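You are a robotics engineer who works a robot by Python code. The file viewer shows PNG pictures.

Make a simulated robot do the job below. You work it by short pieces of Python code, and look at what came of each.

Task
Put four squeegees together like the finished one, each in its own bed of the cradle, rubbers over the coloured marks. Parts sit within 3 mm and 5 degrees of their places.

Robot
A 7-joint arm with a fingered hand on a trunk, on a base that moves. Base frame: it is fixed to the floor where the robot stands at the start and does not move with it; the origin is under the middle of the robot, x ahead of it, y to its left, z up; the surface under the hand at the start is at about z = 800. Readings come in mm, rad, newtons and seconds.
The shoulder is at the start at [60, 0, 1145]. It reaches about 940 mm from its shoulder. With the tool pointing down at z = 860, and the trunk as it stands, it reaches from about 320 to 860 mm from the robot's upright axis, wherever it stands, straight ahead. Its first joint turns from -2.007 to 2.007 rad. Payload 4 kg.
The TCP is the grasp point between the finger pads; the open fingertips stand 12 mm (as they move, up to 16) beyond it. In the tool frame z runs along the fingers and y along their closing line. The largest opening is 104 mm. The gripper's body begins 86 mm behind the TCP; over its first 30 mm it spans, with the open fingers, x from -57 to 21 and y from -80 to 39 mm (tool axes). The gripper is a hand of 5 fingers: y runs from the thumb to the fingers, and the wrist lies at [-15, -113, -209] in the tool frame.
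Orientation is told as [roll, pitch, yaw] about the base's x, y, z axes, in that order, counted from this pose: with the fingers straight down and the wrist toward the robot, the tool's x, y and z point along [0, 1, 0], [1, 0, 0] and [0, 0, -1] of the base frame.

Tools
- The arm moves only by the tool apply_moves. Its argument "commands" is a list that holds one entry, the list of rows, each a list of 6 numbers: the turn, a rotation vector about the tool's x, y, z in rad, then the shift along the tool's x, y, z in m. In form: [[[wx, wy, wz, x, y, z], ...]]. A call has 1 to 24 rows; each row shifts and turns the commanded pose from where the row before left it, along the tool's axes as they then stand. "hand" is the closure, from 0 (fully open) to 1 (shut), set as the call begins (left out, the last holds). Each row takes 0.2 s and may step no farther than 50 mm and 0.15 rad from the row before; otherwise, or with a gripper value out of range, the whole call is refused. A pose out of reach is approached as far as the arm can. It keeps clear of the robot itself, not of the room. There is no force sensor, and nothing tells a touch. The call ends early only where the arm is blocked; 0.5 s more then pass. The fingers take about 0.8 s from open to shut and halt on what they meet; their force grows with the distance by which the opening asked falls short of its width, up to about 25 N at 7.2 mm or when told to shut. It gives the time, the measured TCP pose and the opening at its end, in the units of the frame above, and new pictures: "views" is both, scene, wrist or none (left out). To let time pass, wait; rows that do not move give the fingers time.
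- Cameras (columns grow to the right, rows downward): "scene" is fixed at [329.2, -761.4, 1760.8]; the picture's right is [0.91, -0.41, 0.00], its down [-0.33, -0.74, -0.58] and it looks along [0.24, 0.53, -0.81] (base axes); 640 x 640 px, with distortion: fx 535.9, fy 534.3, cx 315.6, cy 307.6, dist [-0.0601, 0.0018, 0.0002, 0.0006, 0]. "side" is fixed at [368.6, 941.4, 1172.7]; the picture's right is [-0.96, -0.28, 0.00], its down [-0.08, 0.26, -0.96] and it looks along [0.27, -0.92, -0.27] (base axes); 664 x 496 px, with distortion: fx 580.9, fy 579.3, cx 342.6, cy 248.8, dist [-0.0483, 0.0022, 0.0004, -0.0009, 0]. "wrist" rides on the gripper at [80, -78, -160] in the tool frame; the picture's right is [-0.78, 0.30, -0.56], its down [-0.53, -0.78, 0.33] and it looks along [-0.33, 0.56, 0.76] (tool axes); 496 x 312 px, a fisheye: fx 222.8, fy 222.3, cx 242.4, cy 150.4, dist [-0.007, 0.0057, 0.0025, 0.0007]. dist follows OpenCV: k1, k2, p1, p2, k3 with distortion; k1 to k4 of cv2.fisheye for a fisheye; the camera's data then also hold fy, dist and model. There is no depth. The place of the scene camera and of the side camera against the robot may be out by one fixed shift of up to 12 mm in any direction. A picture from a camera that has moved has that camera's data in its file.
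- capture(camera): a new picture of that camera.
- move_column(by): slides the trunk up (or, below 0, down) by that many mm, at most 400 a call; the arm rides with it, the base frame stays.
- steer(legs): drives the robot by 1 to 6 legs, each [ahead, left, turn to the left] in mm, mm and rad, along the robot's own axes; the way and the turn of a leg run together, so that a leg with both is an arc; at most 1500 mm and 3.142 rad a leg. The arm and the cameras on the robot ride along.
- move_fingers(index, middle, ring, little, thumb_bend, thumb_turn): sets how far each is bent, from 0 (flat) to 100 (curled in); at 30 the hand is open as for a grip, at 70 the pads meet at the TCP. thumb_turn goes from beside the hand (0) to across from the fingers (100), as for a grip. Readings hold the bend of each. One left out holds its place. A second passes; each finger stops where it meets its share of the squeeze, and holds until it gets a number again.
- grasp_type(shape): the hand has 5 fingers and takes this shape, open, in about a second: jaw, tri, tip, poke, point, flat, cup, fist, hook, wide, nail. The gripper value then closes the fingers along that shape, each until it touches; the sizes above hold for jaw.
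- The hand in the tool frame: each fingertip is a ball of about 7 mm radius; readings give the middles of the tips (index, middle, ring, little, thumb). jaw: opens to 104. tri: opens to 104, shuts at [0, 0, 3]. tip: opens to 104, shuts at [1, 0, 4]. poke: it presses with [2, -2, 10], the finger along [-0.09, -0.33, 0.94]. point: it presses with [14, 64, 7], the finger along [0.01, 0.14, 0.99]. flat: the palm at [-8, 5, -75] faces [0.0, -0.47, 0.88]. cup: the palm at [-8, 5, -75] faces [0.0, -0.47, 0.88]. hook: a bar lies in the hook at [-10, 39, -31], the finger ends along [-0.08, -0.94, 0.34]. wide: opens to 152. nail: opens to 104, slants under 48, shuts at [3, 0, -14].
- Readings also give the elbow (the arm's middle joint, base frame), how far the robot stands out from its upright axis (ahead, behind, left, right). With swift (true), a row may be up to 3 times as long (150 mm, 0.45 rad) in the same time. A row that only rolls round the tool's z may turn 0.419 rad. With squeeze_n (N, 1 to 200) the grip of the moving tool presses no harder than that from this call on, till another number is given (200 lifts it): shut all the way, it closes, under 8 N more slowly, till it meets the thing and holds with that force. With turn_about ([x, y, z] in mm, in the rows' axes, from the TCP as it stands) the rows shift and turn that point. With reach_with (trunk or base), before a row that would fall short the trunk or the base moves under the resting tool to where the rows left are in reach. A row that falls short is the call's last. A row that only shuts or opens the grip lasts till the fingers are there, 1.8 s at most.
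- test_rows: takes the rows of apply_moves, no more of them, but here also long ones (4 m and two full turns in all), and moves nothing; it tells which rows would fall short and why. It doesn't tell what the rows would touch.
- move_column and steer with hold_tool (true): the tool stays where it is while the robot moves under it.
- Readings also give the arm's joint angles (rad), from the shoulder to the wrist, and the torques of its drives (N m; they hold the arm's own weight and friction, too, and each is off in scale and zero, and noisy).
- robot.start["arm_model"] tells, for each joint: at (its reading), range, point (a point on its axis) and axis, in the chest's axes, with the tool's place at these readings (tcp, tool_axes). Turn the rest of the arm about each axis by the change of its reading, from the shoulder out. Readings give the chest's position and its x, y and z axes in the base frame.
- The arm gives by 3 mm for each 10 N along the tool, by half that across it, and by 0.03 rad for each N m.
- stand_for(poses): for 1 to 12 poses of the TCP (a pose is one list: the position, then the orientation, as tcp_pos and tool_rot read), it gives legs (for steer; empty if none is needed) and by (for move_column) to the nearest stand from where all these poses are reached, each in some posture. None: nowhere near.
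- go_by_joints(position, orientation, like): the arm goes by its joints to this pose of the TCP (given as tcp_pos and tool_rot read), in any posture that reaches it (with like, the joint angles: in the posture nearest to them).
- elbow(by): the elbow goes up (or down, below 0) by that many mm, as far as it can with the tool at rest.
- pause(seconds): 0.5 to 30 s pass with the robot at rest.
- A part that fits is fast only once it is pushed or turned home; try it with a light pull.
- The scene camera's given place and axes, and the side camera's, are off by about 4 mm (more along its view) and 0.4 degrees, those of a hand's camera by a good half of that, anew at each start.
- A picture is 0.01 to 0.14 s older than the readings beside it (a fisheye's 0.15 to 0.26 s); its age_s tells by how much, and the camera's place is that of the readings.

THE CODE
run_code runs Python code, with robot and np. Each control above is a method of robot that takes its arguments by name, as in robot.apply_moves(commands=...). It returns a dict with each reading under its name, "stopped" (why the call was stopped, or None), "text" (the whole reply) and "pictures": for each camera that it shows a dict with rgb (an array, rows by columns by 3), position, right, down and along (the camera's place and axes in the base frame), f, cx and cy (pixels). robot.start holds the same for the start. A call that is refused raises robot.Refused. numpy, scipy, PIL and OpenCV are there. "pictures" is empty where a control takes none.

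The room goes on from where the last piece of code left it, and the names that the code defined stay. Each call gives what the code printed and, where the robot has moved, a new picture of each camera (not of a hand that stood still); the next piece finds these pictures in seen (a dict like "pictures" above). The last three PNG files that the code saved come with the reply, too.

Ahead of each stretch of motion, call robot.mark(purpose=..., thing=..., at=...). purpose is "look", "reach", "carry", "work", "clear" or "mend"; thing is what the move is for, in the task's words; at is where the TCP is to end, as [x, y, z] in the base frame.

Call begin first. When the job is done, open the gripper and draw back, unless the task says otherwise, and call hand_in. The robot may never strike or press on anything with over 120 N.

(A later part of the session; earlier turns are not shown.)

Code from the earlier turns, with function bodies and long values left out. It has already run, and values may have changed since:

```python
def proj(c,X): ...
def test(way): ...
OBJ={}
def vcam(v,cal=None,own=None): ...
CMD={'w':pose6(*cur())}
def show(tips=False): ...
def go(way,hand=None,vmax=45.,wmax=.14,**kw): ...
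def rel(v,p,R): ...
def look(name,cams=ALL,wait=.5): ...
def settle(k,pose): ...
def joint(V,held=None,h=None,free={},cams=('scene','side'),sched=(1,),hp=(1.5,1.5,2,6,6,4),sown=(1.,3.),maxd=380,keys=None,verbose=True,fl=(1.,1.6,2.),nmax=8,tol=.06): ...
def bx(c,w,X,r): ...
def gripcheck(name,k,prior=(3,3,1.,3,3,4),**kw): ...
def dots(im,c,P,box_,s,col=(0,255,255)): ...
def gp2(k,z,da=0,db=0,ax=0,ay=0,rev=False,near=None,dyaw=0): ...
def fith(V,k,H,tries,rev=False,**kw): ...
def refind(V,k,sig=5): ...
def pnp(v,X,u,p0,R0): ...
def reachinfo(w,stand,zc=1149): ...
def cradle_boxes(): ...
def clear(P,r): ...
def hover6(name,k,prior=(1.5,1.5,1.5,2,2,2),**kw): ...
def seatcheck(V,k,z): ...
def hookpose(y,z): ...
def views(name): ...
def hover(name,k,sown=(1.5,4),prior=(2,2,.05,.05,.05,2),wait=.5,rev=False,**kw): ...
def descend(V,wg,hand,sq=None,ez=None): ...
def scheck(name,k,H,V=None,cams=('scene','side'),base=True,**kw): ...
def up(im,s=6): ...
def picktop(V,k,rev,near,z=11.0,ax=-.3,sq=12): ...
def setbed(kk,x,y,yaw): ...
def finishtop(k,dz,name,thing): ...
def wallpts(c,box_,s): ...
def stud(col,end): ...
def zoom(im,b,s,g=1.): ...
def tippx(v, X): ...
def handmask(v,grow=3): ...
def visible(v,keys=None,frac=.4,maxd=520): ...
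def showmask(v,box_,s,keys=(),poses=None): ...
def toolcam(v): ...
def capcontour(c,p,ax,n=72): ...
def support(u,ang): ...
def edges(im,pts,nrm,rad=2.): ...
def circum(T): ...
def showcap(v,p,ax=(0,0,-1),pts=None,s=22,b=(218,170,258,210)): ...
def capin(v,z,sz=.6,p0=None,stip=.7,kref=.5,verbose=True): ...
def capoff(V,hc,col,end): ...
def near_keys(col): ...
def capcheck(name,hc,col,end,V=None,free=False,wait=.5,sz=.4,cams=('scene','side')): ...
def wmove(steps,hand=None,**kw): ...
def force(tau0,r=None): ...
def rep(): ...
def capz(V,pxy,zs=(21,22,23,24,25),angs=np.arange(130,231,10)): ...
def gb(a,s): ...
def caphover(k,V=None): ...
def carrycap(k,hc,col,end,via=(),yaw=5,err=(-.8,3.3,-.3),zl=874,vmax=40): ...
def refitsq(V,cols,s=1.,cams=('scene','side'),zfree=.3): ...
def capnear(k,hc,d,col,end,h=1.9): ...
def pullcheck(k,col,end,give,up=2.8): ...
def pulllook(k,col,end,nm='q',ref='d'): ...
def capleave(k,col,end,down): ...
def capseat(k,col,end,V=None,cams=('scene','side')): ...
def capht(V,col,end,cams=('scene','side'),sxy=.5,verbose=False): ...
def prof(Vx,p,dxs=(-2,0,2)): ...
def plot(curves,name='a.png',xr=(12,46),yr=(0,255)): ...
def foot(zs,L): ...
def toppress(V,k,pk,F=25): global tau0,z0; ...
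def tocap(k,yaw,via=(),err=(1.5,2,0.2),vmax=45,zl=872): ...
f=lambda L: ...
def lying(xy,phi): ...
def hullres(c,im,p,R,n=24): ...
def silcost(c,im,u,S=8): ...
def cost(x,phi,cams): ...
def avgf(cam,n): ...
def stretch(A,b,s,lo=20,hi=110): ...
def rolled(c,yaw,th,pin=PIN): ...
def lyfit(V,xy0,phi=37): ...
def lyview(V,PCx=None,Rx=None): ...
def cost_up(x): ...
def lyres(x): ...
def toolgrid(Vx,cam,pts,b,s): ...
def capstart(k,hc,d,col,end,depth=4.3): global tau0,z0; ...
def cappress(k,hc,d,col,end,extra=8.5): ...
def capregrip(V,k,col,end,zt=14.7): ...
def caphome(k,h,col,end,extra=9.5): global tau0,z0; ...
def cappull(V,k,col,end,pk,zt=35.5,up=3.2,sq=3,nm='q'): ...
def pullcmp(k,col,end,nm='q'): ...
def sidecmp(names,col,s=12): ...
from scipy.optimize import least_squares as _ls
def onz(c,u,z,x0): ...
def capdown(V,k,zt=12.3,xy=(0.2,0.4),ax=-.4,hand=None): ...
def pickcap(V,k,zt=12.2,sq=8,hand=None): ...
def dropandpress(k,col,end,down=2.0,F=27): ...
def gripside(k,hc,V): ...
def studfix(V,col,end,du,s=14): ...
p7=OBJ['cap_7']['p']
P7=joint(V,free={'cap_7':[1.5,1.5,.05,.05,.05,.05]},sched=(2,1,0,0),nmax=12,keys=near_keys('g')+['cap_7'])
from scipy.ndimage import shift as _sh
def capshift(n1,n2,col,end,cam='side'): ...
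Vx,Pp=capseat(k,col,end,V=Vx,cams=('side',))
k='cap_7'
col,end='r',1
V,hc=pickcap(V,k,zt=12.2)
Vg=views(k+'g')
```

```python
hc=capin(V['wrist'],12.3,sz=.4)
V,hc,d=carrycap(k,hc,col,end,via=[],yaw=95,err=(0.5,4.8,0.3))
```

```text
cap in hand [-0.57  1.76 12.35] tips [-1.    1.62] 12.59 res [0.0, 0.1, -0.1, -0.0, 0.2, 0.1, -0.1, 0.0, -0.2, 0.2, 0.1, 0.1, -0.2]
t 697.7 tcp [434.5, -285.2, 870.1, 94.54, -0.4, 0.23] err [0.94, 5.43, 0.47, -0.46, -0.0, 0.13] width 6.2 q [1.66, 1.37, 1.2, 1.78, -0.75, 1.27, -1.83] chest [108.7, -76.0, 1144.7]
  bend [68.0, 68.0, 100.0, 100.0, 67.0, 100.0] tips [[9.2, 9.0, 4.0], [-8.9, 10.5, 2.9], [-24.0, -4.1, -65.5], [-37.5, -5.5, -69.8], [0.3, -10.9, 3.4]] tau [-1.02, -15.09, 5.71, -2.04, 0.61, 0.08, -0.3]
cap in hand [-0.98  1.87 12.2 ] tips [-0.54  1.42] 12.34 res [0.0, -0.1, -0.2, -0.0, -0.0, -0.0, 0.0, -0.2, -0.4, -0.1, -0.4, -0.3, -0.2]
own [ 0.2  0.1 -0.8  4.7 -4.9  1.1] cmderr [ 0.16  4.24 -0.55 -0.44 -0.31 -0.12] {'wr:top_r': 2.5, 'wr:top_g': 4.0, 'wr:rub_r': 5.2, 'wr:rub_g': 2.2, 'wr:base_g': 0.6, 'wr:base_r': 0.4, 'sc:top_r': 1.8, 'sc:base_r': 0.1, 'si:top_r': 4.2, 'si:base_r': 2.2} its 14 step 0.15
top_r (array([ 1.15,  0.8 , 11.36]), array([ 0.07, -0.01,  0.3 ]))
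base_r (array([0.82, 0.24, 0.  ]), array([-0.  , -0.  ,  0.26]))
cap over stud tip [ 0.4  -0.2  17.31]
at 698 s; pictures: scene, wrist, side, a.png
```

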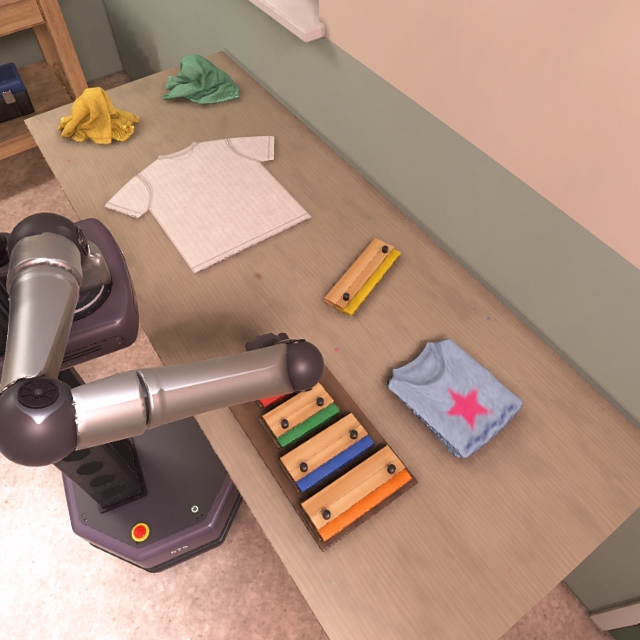

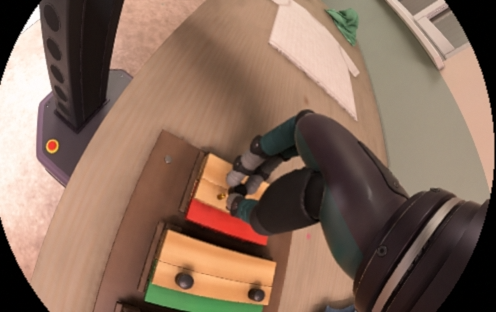

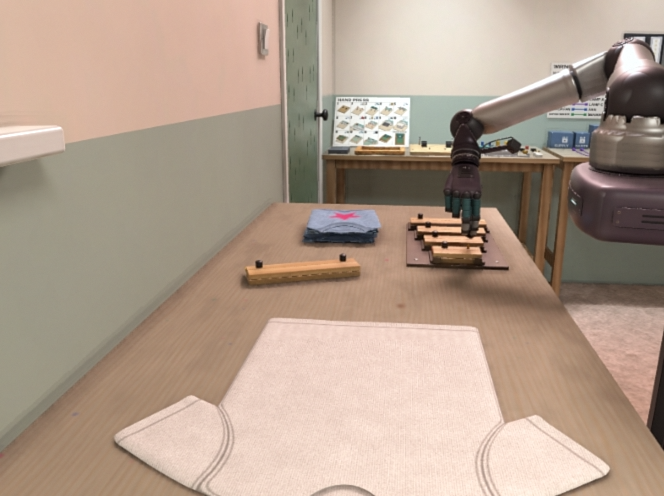

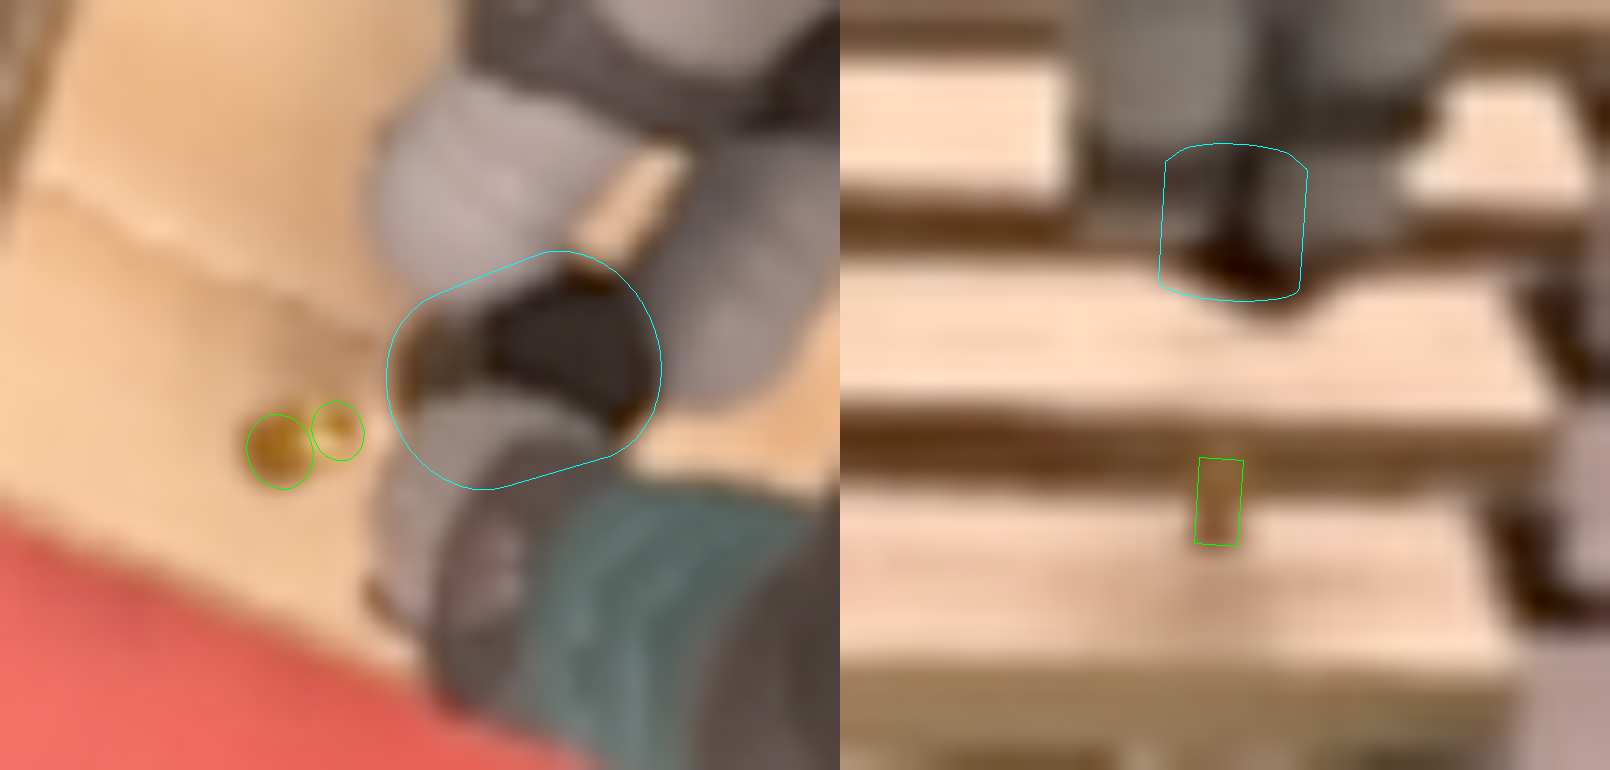

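```python
studfix(V,col,end,(-3,-4));d=capoff(V,hc,col,end);print(d.round(2))
V,hc,d=capnear(k,hc,d,col,end)
```

```text
stud shift [-0.34  0.13  0.  ]
[ 0.74 -0.33 17.31]
t 699.3 tcp [434.7, -284.2, 853.8, 94.54, -0.4, 0.23] err [1.8, 6.14, -0.42, -0.46, -0.0, 0.13] width 6.1 q [1.65, 1.39, 1.17, 1.78, -0.77, 1.25, -1.84] chest [108.7, -76.0, 1144.7]
  bend [69.0, 68.0, 100.0, 100.0, 68.0, 100.0] tips [[8.9, 7.8, 4.1], [-8.9, 9.7, 4.3], [-24.0, -4.1, -65.5], [-37.5, -5.5, -69.8], [-1.0, -10.7, 2.6]] tau [-1.03, -14.98, 5.7, -1.99, 0.62, 0.11, -0.33]
cap in hand [-1.18  1.31 12.11] tips [-0.82  1.1 ] 11.8 res [-0.1, -0.1, -0.1, -0.1, -0.1, -0.0, -0.0, -0.2, -0.2, -0.3, -0.3, -0.2, -0.1]
own [-0.1  0.9 -0.2  5.6 -4.6  2.3] cmderr [ 0.14  4.56 -0.24 -0.36 -0.28 -0.03] {'wr:top_r': 4.9, 'wr:top_g': 2.8, 'wr:rub_r': 2.9, 'wr:rub_g': 3.4, 'wr:base_g': 0.9, 'wr:base_r': 0.9} its 4 step 0.0
cap over stud tip [ 0.29 -0.27  2.29]
at 699 s; pictures: scene, wrist, side, a.png
```

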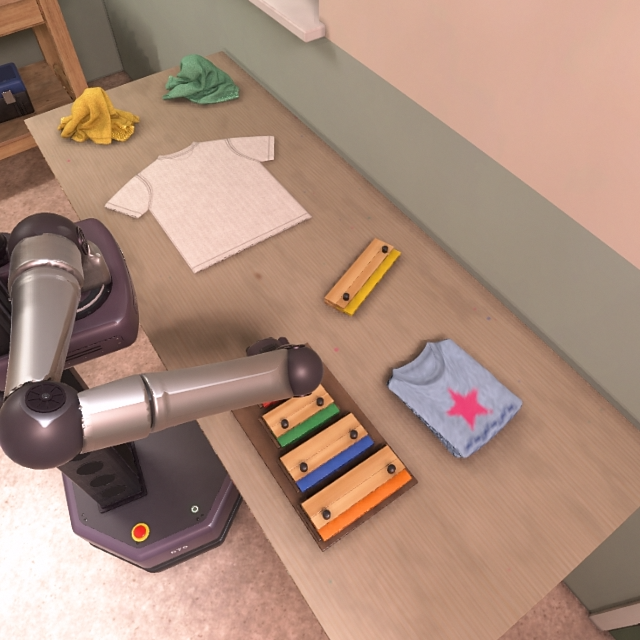

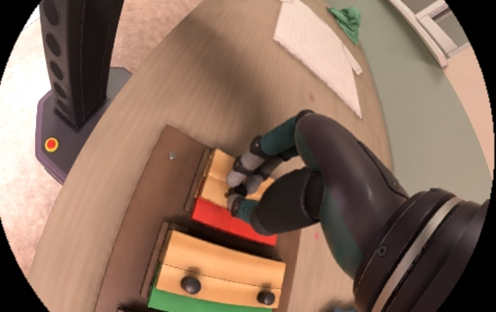

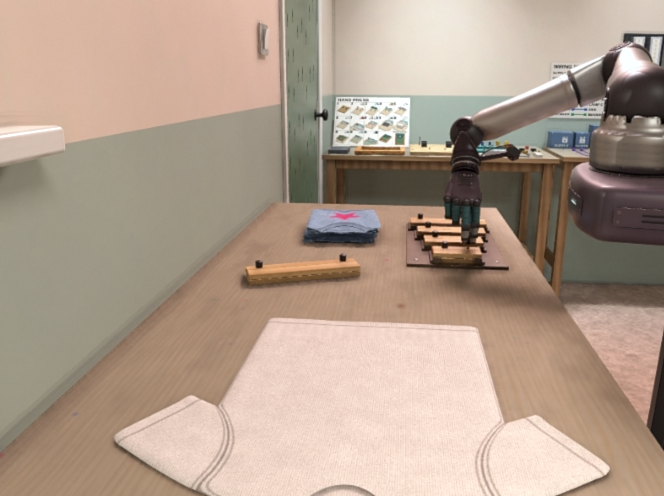

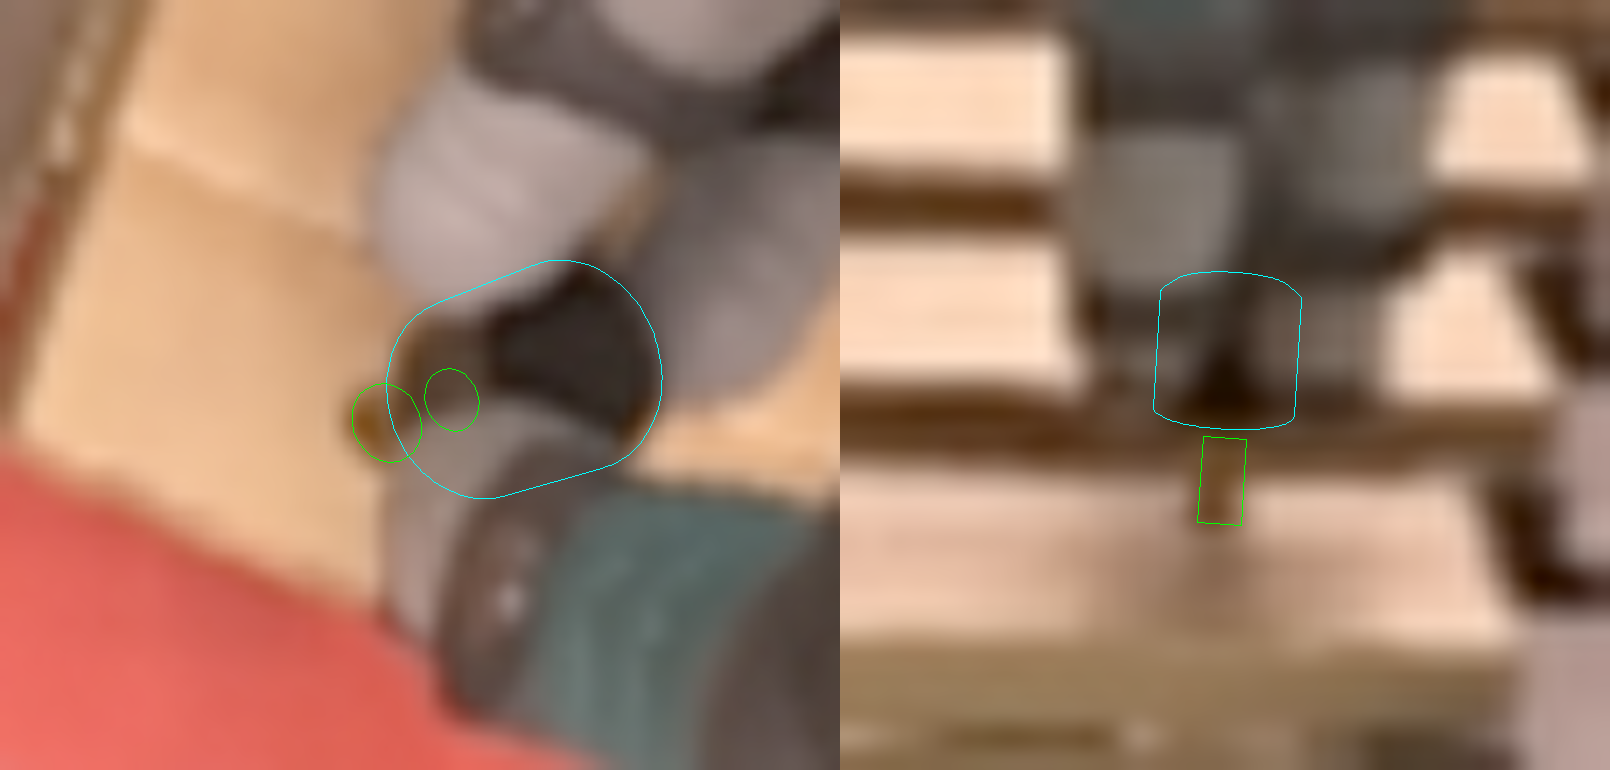

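```python
V,hc,d=capstart(k,hc,d,col,end,depth=5.5)
```

```text
t 701.2 tcp [432.7, -285.9, 848.0, 94.54, -0.4, 0.23] err [0.03, 4.22, 1.58, -0.46, -0.0, 0.13] width 5.1 q [1.64, 1.4, 1.16, 1.77, -0.78, 1.24, -1.85] chest [108.7, -76.0, 1144.7]
  bend [69.0, 68.0, 100.0, 100.0, 68.0, 100.0] tips [[8.9, 7.8, 4.1], [-8.9, 9.7, 4.3], [-24.0, -4.1, -65.5], [-37.5, -5.5, -69.8], [-0.2, -10.8, 2.6]] tau [-0.75, -14.74, 5.53, -2.17, 0.54, 0.15, -0.34]
cap in hand [-0.87  1.34 11.76] tips [-0.82  1.03] 11.85 res [-0.0, -0.1, -0.5, 0.0, -0.1, -0.0, 0.1, -0.1, -0.6, -0.3, -0.3, -0.2, -0.1]
own [-0.   0.2 -0.2  1.7 -7.8  4.5] cmderr [-1.88  3.8   0.52 -0.15 -0.09 -0.3 ] {'wr:top_r': 5.1, 'wr:top_g': 3.5, 'wr:rub_r': 3.7, 'wr:rub_g': 1.2, 'wr:base_g': 2.3, 'wr:base_r': 1.7} its 4 step 0.0
cap over stud tip [-2.23 -0.84 -4.39]
701.2 z 848.0 give 2.0 F [0.2 0.2 0.4] [[8.9, 7.8, 4.1], [-8.9, 9.7, 4.3], [-0.2, -10.8, 2.6]]
in-hand change [ 0.32  0.04 -0.35]
at 701 s; pictures: scene, wrist, side, a.png
```

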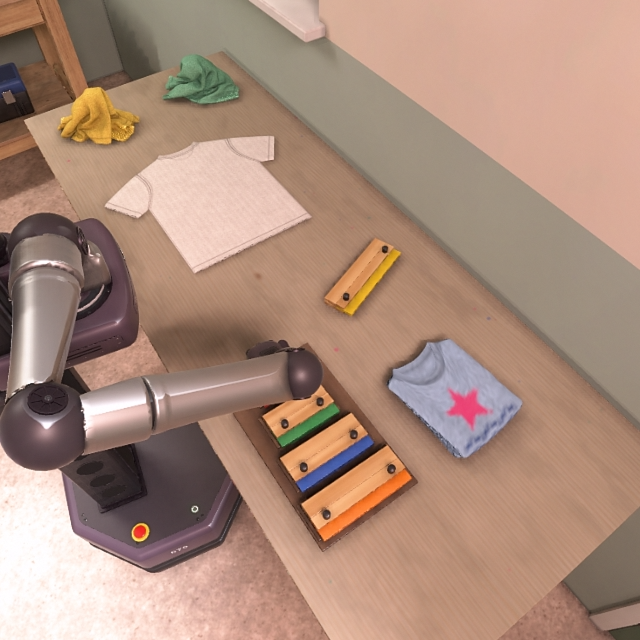

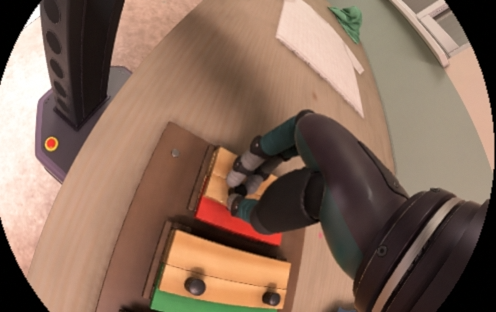

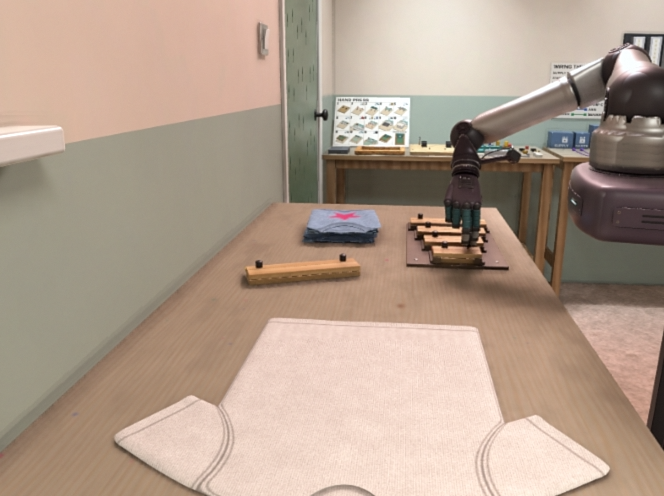

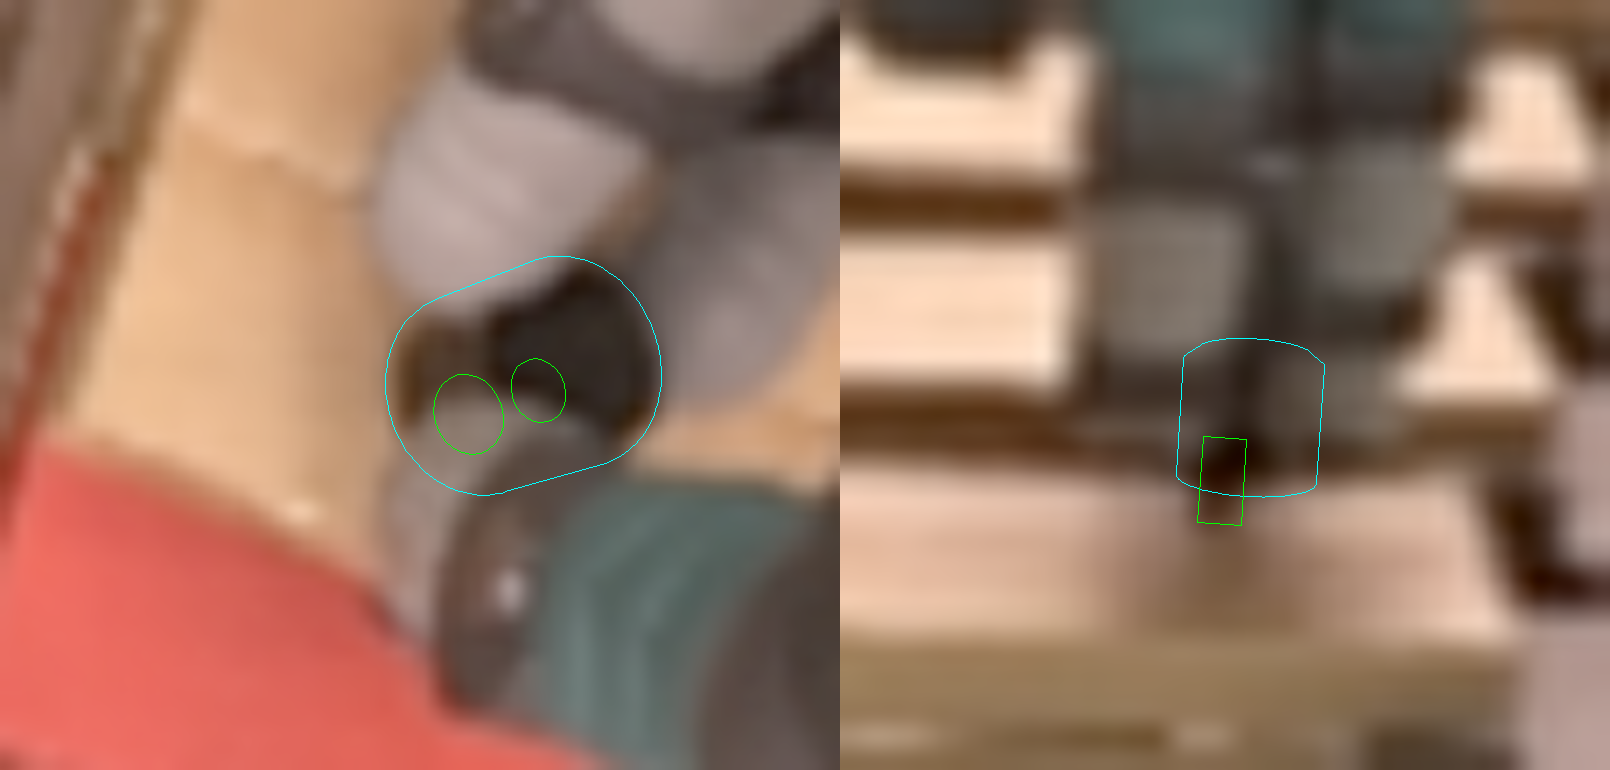

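```python
def capleave(k,col,end,down,g=(0,0)):
    wmove([(g[0]*.7,g[1]*.7,-down*.55),(*g,-down)])
    w0=np.array(CMD['w']);robot.mark(purpose='clear',thing='cap',at=[float(w0[0]),float(w0[1]),float(w0[2]+17)])
    wmove([(0,0,0),(0,0,2),(0,0,9),(0,0,17)],hand=1-26/104)
    return capseat(k,col,end,cams=('side',))
V,Ps=capleave(k,col,end,2.4,g=(1.1,.4))
hh=rel(V['wrist'],Ps[k][0],np.eye(3))[0];print(hh.round(2))
```

```text
t 704.6 tcp [435.0, -285.3, 860.8, 94.54, -0.4, 0.23] err [1.23, 4.42, -0.22, -0.46, -0.0, 0.13] width 27.1 q [1.65, 1.37, 1.18, 1.78, -0.75, 1.25, -1.84] chest [108.7, -76.0, 1144.7]
own [ 0.6 -0.7 -1.3  1.7 -6.7  1.6] cmderr [-0.1   4.12 -0.5  -0.36 -0.16 -0.17] {'wr:top_r': 1.3, 'wr:top_g': 3.7, 'wr:rub_r': 5.0, 'wr:rub_g': 2.6, 'wr:base_g': 0.8, 'wr:base_r': 0.8, 'wr:cap_7': 1.3, 'si:cap_7': 2.4, 'si:top_r': 4.0, 'si:base_r': 2.9, 'si:rub_r': 0.7, 'si:cap_6': 3.4} its 16 step 0.5
cap foot over hole [0.53 1.14 0.87] over plate 23.48 [array([ 1.1 ,  1.32, 11.62]), array([0.34, 0.03, 0.98])] (array([ 0.74,  0.21, -0.  ]), array([ 0.  , -0.  ,  0.38]))
[-1.01  0.91 28.72]
at 705 s; pictures: scene, wrist, side, a.png
```

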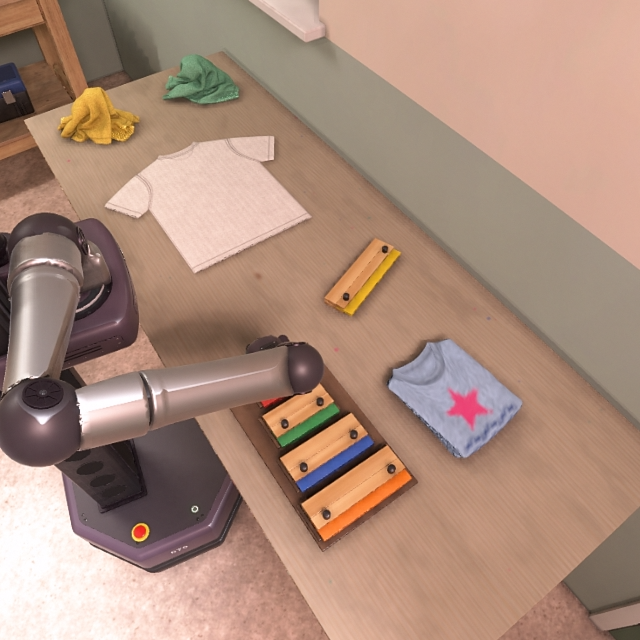

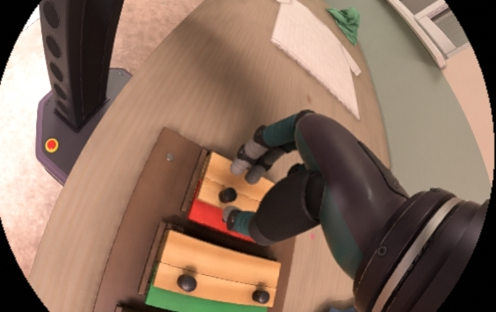

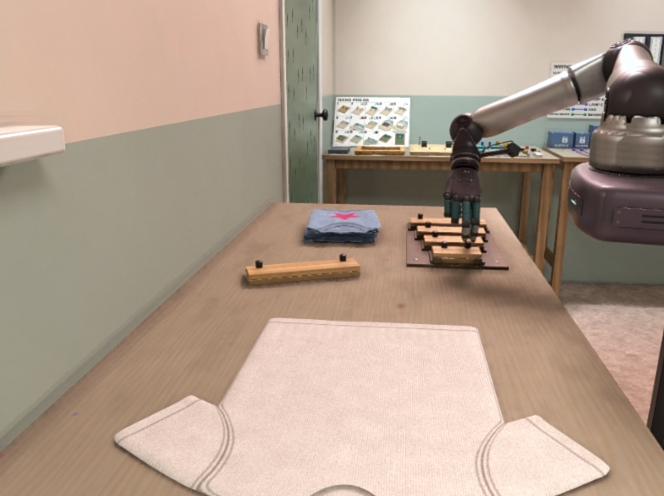

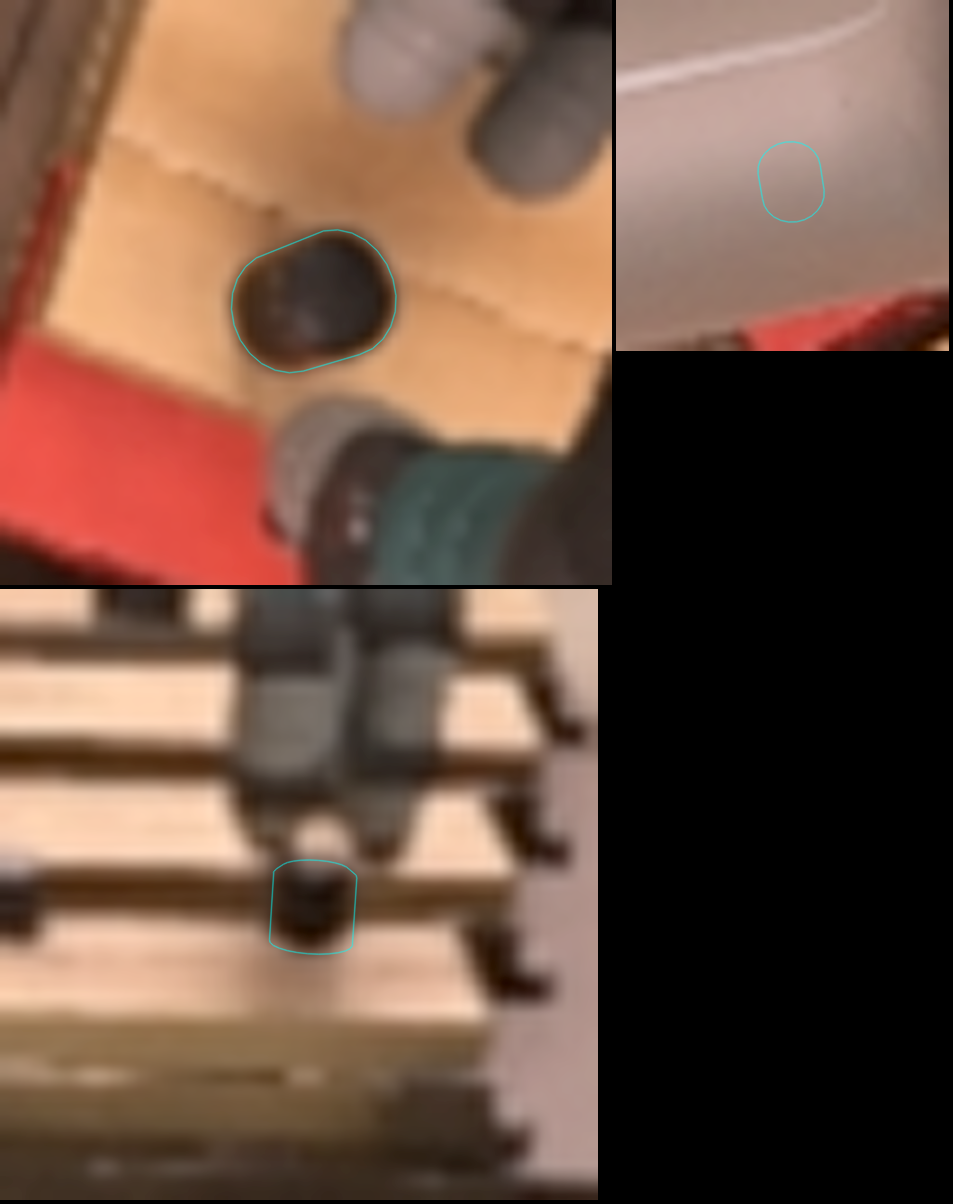

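```python
_=look(k+'u',wait=0)
toppress(V,k,Ps[k][0],F=28)
V=look(k+'p');V,Ps=capseat(k,col,end,V=V,cams=('side',))
capshift(k+'u',k+'p','r',1)
```

```text
707.6 z 854.1 give 9.3 F [-0.  -4.  19.7] [[10.2, 1.6, 4.5], [-9.1, 4.6, 3.3], [-0.7, 0.0, 1.2]]
t 710.2 tcp [434.5, -286.0, 860.8, 94.48, -0.34, 0.23] err [0.73, 3.72, -0.22, -0.52, 0.06, 0.13] width 25.2 q [1.65, 1.37, 1.19, 1.78, -0.75, 1.26, -1.84] chest [107.7, -77.8, 1142.8]
own [ 0.5 -0.3 -0.6  4.1 -6.8  0.9] cmderr [-0.44  2.94  0.15 -0.41 -0.25 -0.12] {'wr:top_r': 1.7, 'wr:top_g': 5.3, 'wr:rub_r': 3.7, 'wr:rub_g': 1.8, 'wr:base_g': 1.3, 'wr:base_r': 0.0, 'wr:cap_7': 1.7, 'si:cap_7': 2.5, 'si:top_r': 4.0, 'si:base_r': 3.4, 'si:rub_r': 0.8, 'si:cap_6': 3.2} its 16 step 0.33
cap foot over hole [ 0.68  1.61 -1.08] over plate 21.86 [array([ 1.23,  1.2 , 11.92]), array([ 0.23, -0.02,  0.78])] (array([1.23, 0.32, 0.  ]), array([ 0.  , -0.  ,  0.54]))
cap_7u cap_7p r 1 right,up mm 0.16 -1.49 rms 11.4
at 710 s; pictures: scene, wrist, side, a.png
```

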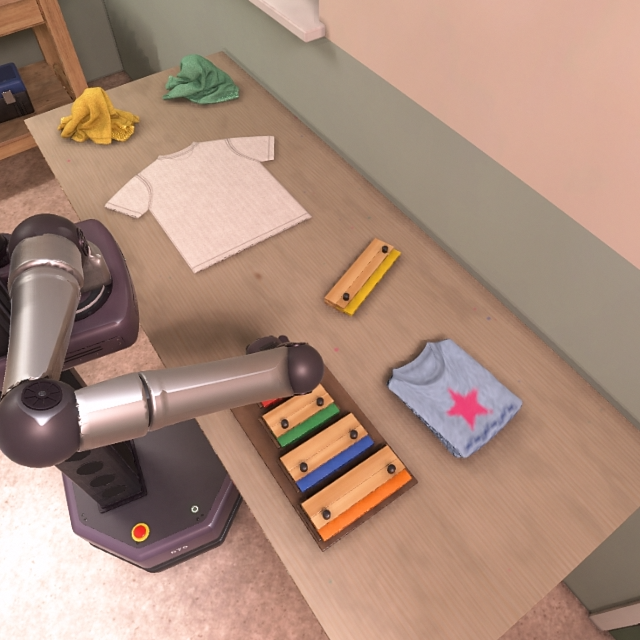

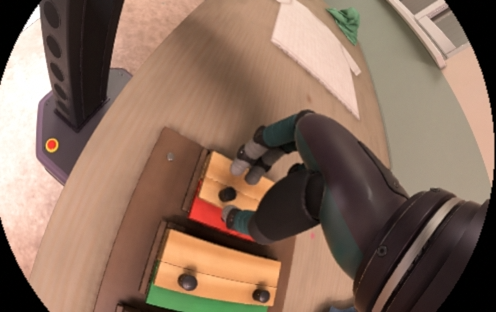

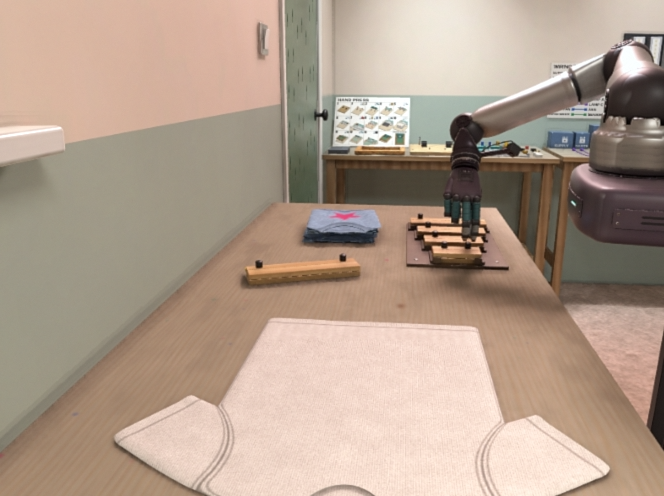

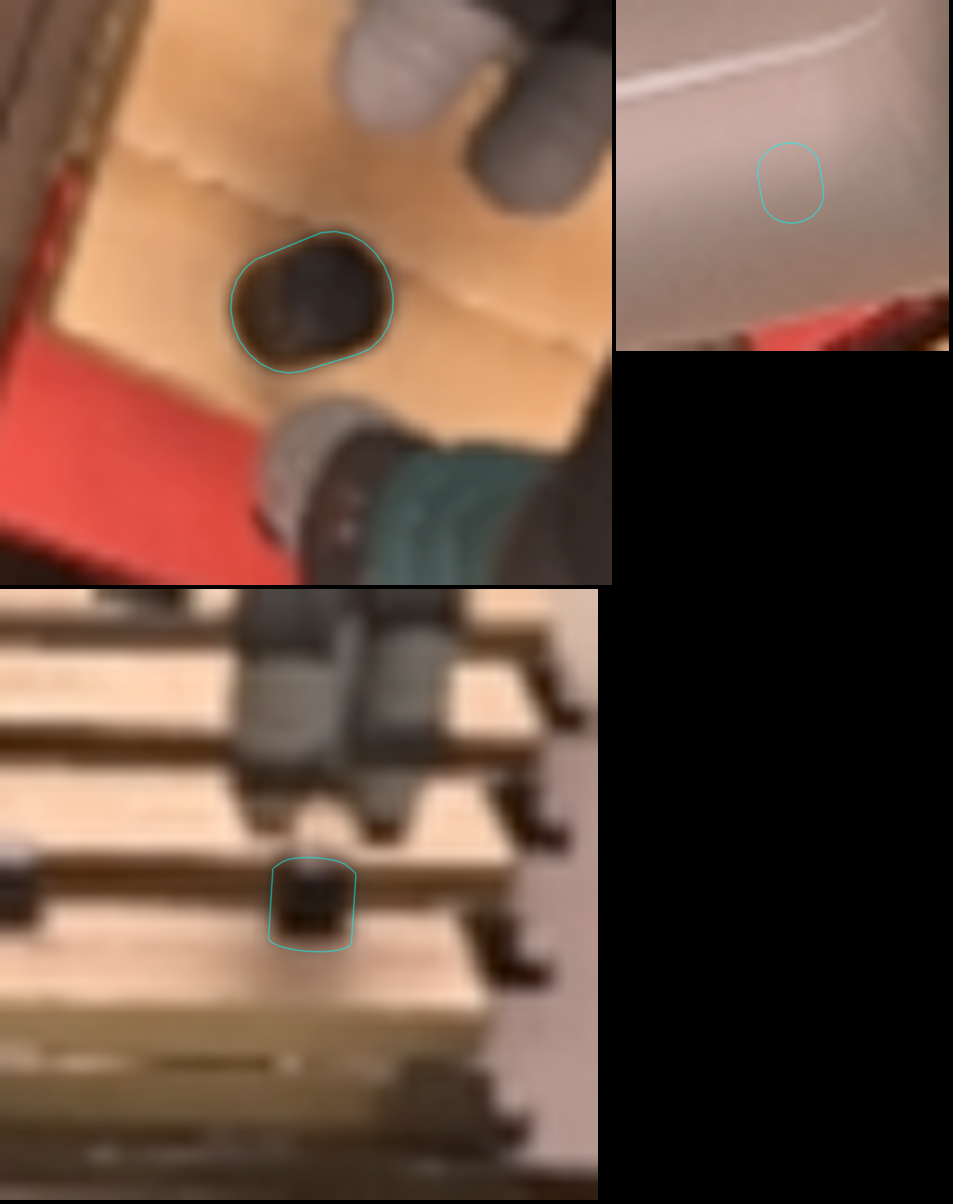

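```python
V,Pq=cappull(V,k,col,end,Ps[k][0],zt=35.0,up=3.6,nm='q')
pullcmp(k,col,end);sidecmp([k+'p',k+'q0',k+'q'],col)
```

```text
g [1.  1.9] dz -17.8
t 712.8 tcp [436.9, -283.8, 843.6, 94.48, -0.34, 0.23] err [2.09, 4.01, 0.41, -0.52, 0.06, 0.13] width 4.9 q [1.63, 1.4, 1.15, 1.77, -0.78, 1.23, -1.84] chest [107.7, -77.9, 1142.8]
  bend [66.0, 68.0, 97.0, 98.0, 68.0, 100.0] tips [[9.1, 11.0, 3.9], [-8.3, 9.5, 3.5], [-24.3, -6.9, -59.5], [-36.3, -8.2, -64.4], [-0.5, -11.8, 3.0]] tau [-1.31, -14.66, 5.73, -1.66, 0.75, 0.1, -0.3]
own [ 0.6  0.  -1.7  4.9 -3.   1.8] cmderr [ 0.58  3.93 -0.79 -0.38 -0.23 -0.01] {'wr:top_r': 2.1, 'wr:top_g': 4.6, 'wr:rub_g': 3.6, 'wr:base_g': 0.6, 'sc:top_r': 1.2, 'si:top_r': 3.2} its 16 step 0.15
{'far': [0.23, 1.08, 13.53], 'near': [0.22, 0.74, 14.19], 'rot': [2.71, -0.76, -0.37]} tool [ 1.6  0.5 37.7]
cap in hand [ 1.06  1.21 13.  ] tips [1.27 0.9 ] 12.78 res [-0.1, -0.2, 0.2, -0.1, 0.0, 0.0, -0.0, -0.0, -0.3, -0.0, -0.1, -0.1, -0.1]
own [-0.2  1.4 -0.6  3.6 -7.6  1.6] cmderr [-0.18  3.37  0.21 -0.37 -0.14 -0.29] {'wr:top_r': 2.4, 'wr:top_g': 4.1, 'wr:rub_g': 1.8, 'wr:base_g': 0.9, 'sc:top_r': 2.1, 'si:top_r': 2.7} its 16 step 0.15
q0 {'far': [0.42, 0.65, 11.9], 'near': [0.42, 0.52, 11.98], 'rot': [0.94, -0.09, -0.14]} tool [ 0.9 -0.1 35.1]
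own [ 0.8  0.1 -1.8  3.2 -3.2  2.4] cmderr [ 0.87  4.02 -0.95 -0.35 -0.13 -0.01] {'wr:top_r': 1.7, 'wr:top_g': 3.2, 'wr:rub_g': 4.6, 'wr:base_g': 0.4, 'sc:top_r': 1.2, 'si:top_r': 2.5} its 16 step 0.09
q {'far': [0.08, 1.03, 13.86], 'near': [0.08, 0.83, 14.47], 'rot': [3.02, -0.7, -0.21]} tool [ 1.9  0.6 37.5]
cap_7p [251.87, 252.0, 252.0, 252.0, 252.0, 248.75, 246.0, 249.44]
code255:9: RuntimeWarning: invalid value encountered in scalar divide
  p=g[u[1]-1:u[1]+7,x-2:x+3].mean(1);i=np.argmin(np.diff(p));a=np.clip(-np.diff(p)[max(i-1,0):i+2],0,None);out.append(round(float(u[1]-1+max(i-1,0)+(a*np.arange(len(a))).sum()/a.sum()),2))
cap_7q0 [251.87, 252.0, 252.0, 252.0, 246.0, 250.23, nan, 249.32]
cap_7q [246.7, 252.0, 252.0, 252.0, 248.0, 252.0, 246.48, 249.38]
at 714 s; pictures: scene, wrist, side, a.png
```

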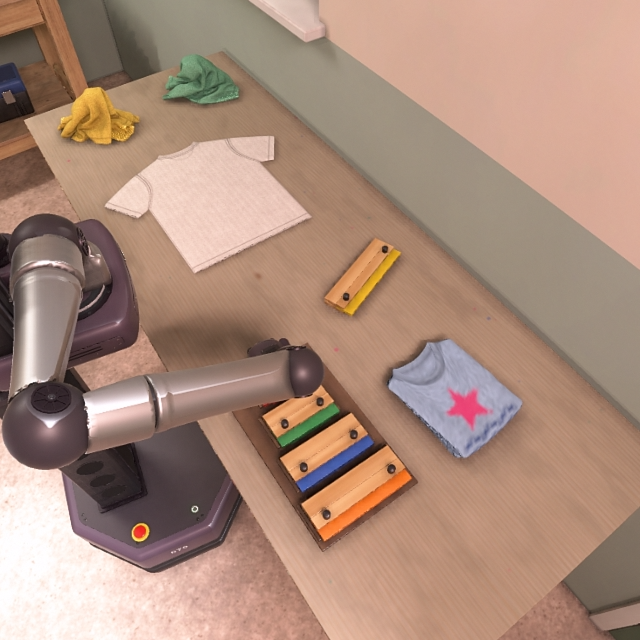

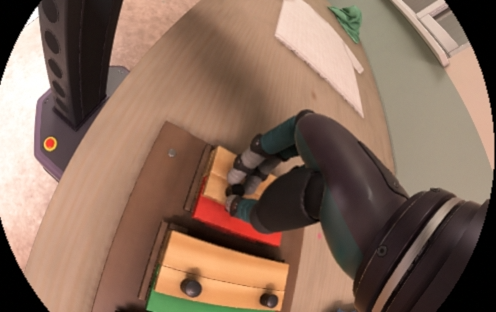

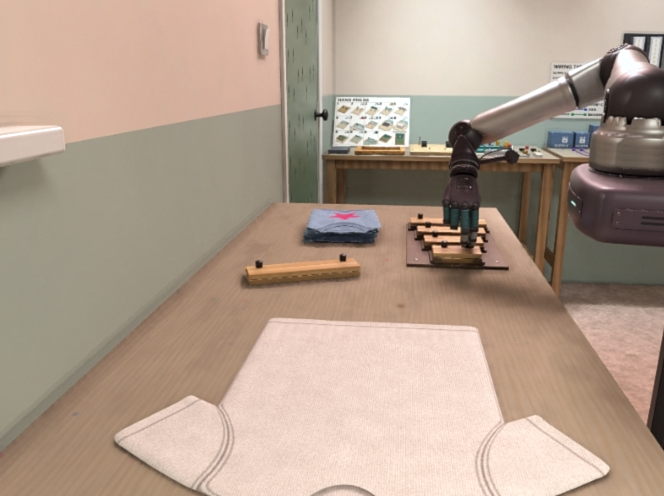

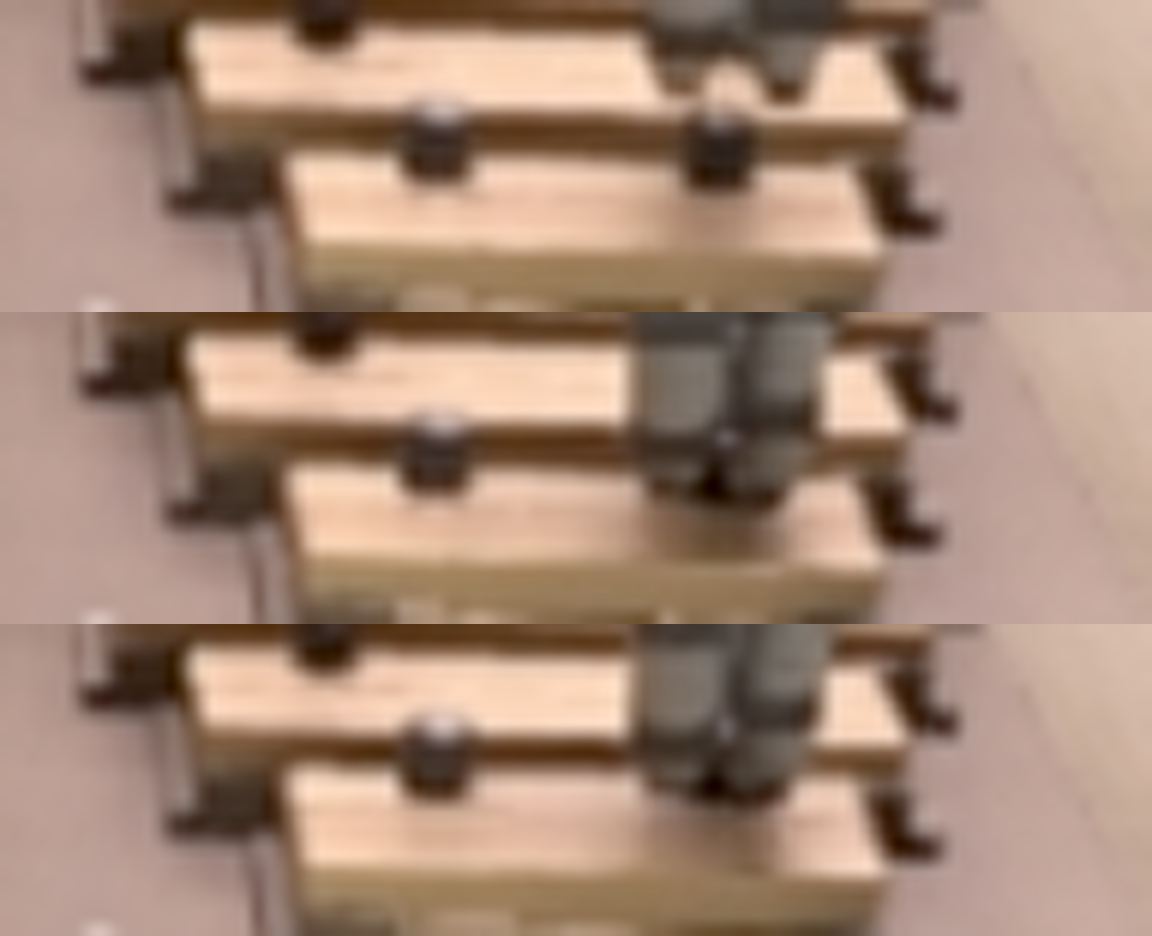

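```python
wmove([(-.3,0,-1.7),(-.5,0,-3.1)])
w0=np.array(CMD['w']);wend=[450,-215,950,90,-.5,0]
robot.mark(purpose='clear',thing='squeegees',at=[float(x) for x in wend[:3]])
wmove([(0,0,0),(0,0,2),(0,0,9),(0,0,24)],hand=1-26/104)
way=[[w0[0]+2,w0[1]+8,900,*w0[3:]],wend];print(test(way))
go(way,hand=0.,vmax=35)
V=look('end');show(True)
sidecmp([k+'p','end'],'r')
```

```text
every row is in reach
fingertips at the last pose, as now bent (base frame): [[440.0, -194.0, 947.0], [457.0, -194.0, 947.0], [474.0, -223.0, 1007.0], [485.0, -224.0, 1013.0], [449.0, -236.0, 947.0]]
t 719.1 tcp [450.7, -210.1, 951.9, 89.5, -0.52, 0.23] err [0.7, 4.9, 1.9, -0.5, -0.02, 0.23] width 96.6 q [1.65, 1.2, 1.37, 1.96, -0.6, 1.18, -1.58] chest [106.9, -76.4, 1144.6]
  bend [31.0, 30.0, 95.0, 96.0, 33.0, 97.0] tips [[8.7, 57.7, 3.0], [-7.6, 59.2, 4.2], [-25.1, -6.9, -55.7], [-36.0, -7.7, -62.1], [-0.4, -59.9, 1.6]] tau [-1.01, -12.62, 5.35, -3.55, 0.64, -0.11, -0.33]
cap_7p [251.87, 252.0, 252.0, 252.0, 252.0, 248.75, 246.0, 249.44]
end [247.62, 252.0, 252.0, 252.0, nan, 249.0, 246.0, 249.38]
at 720 s; pictures: scene, wrist, side, a.png
```

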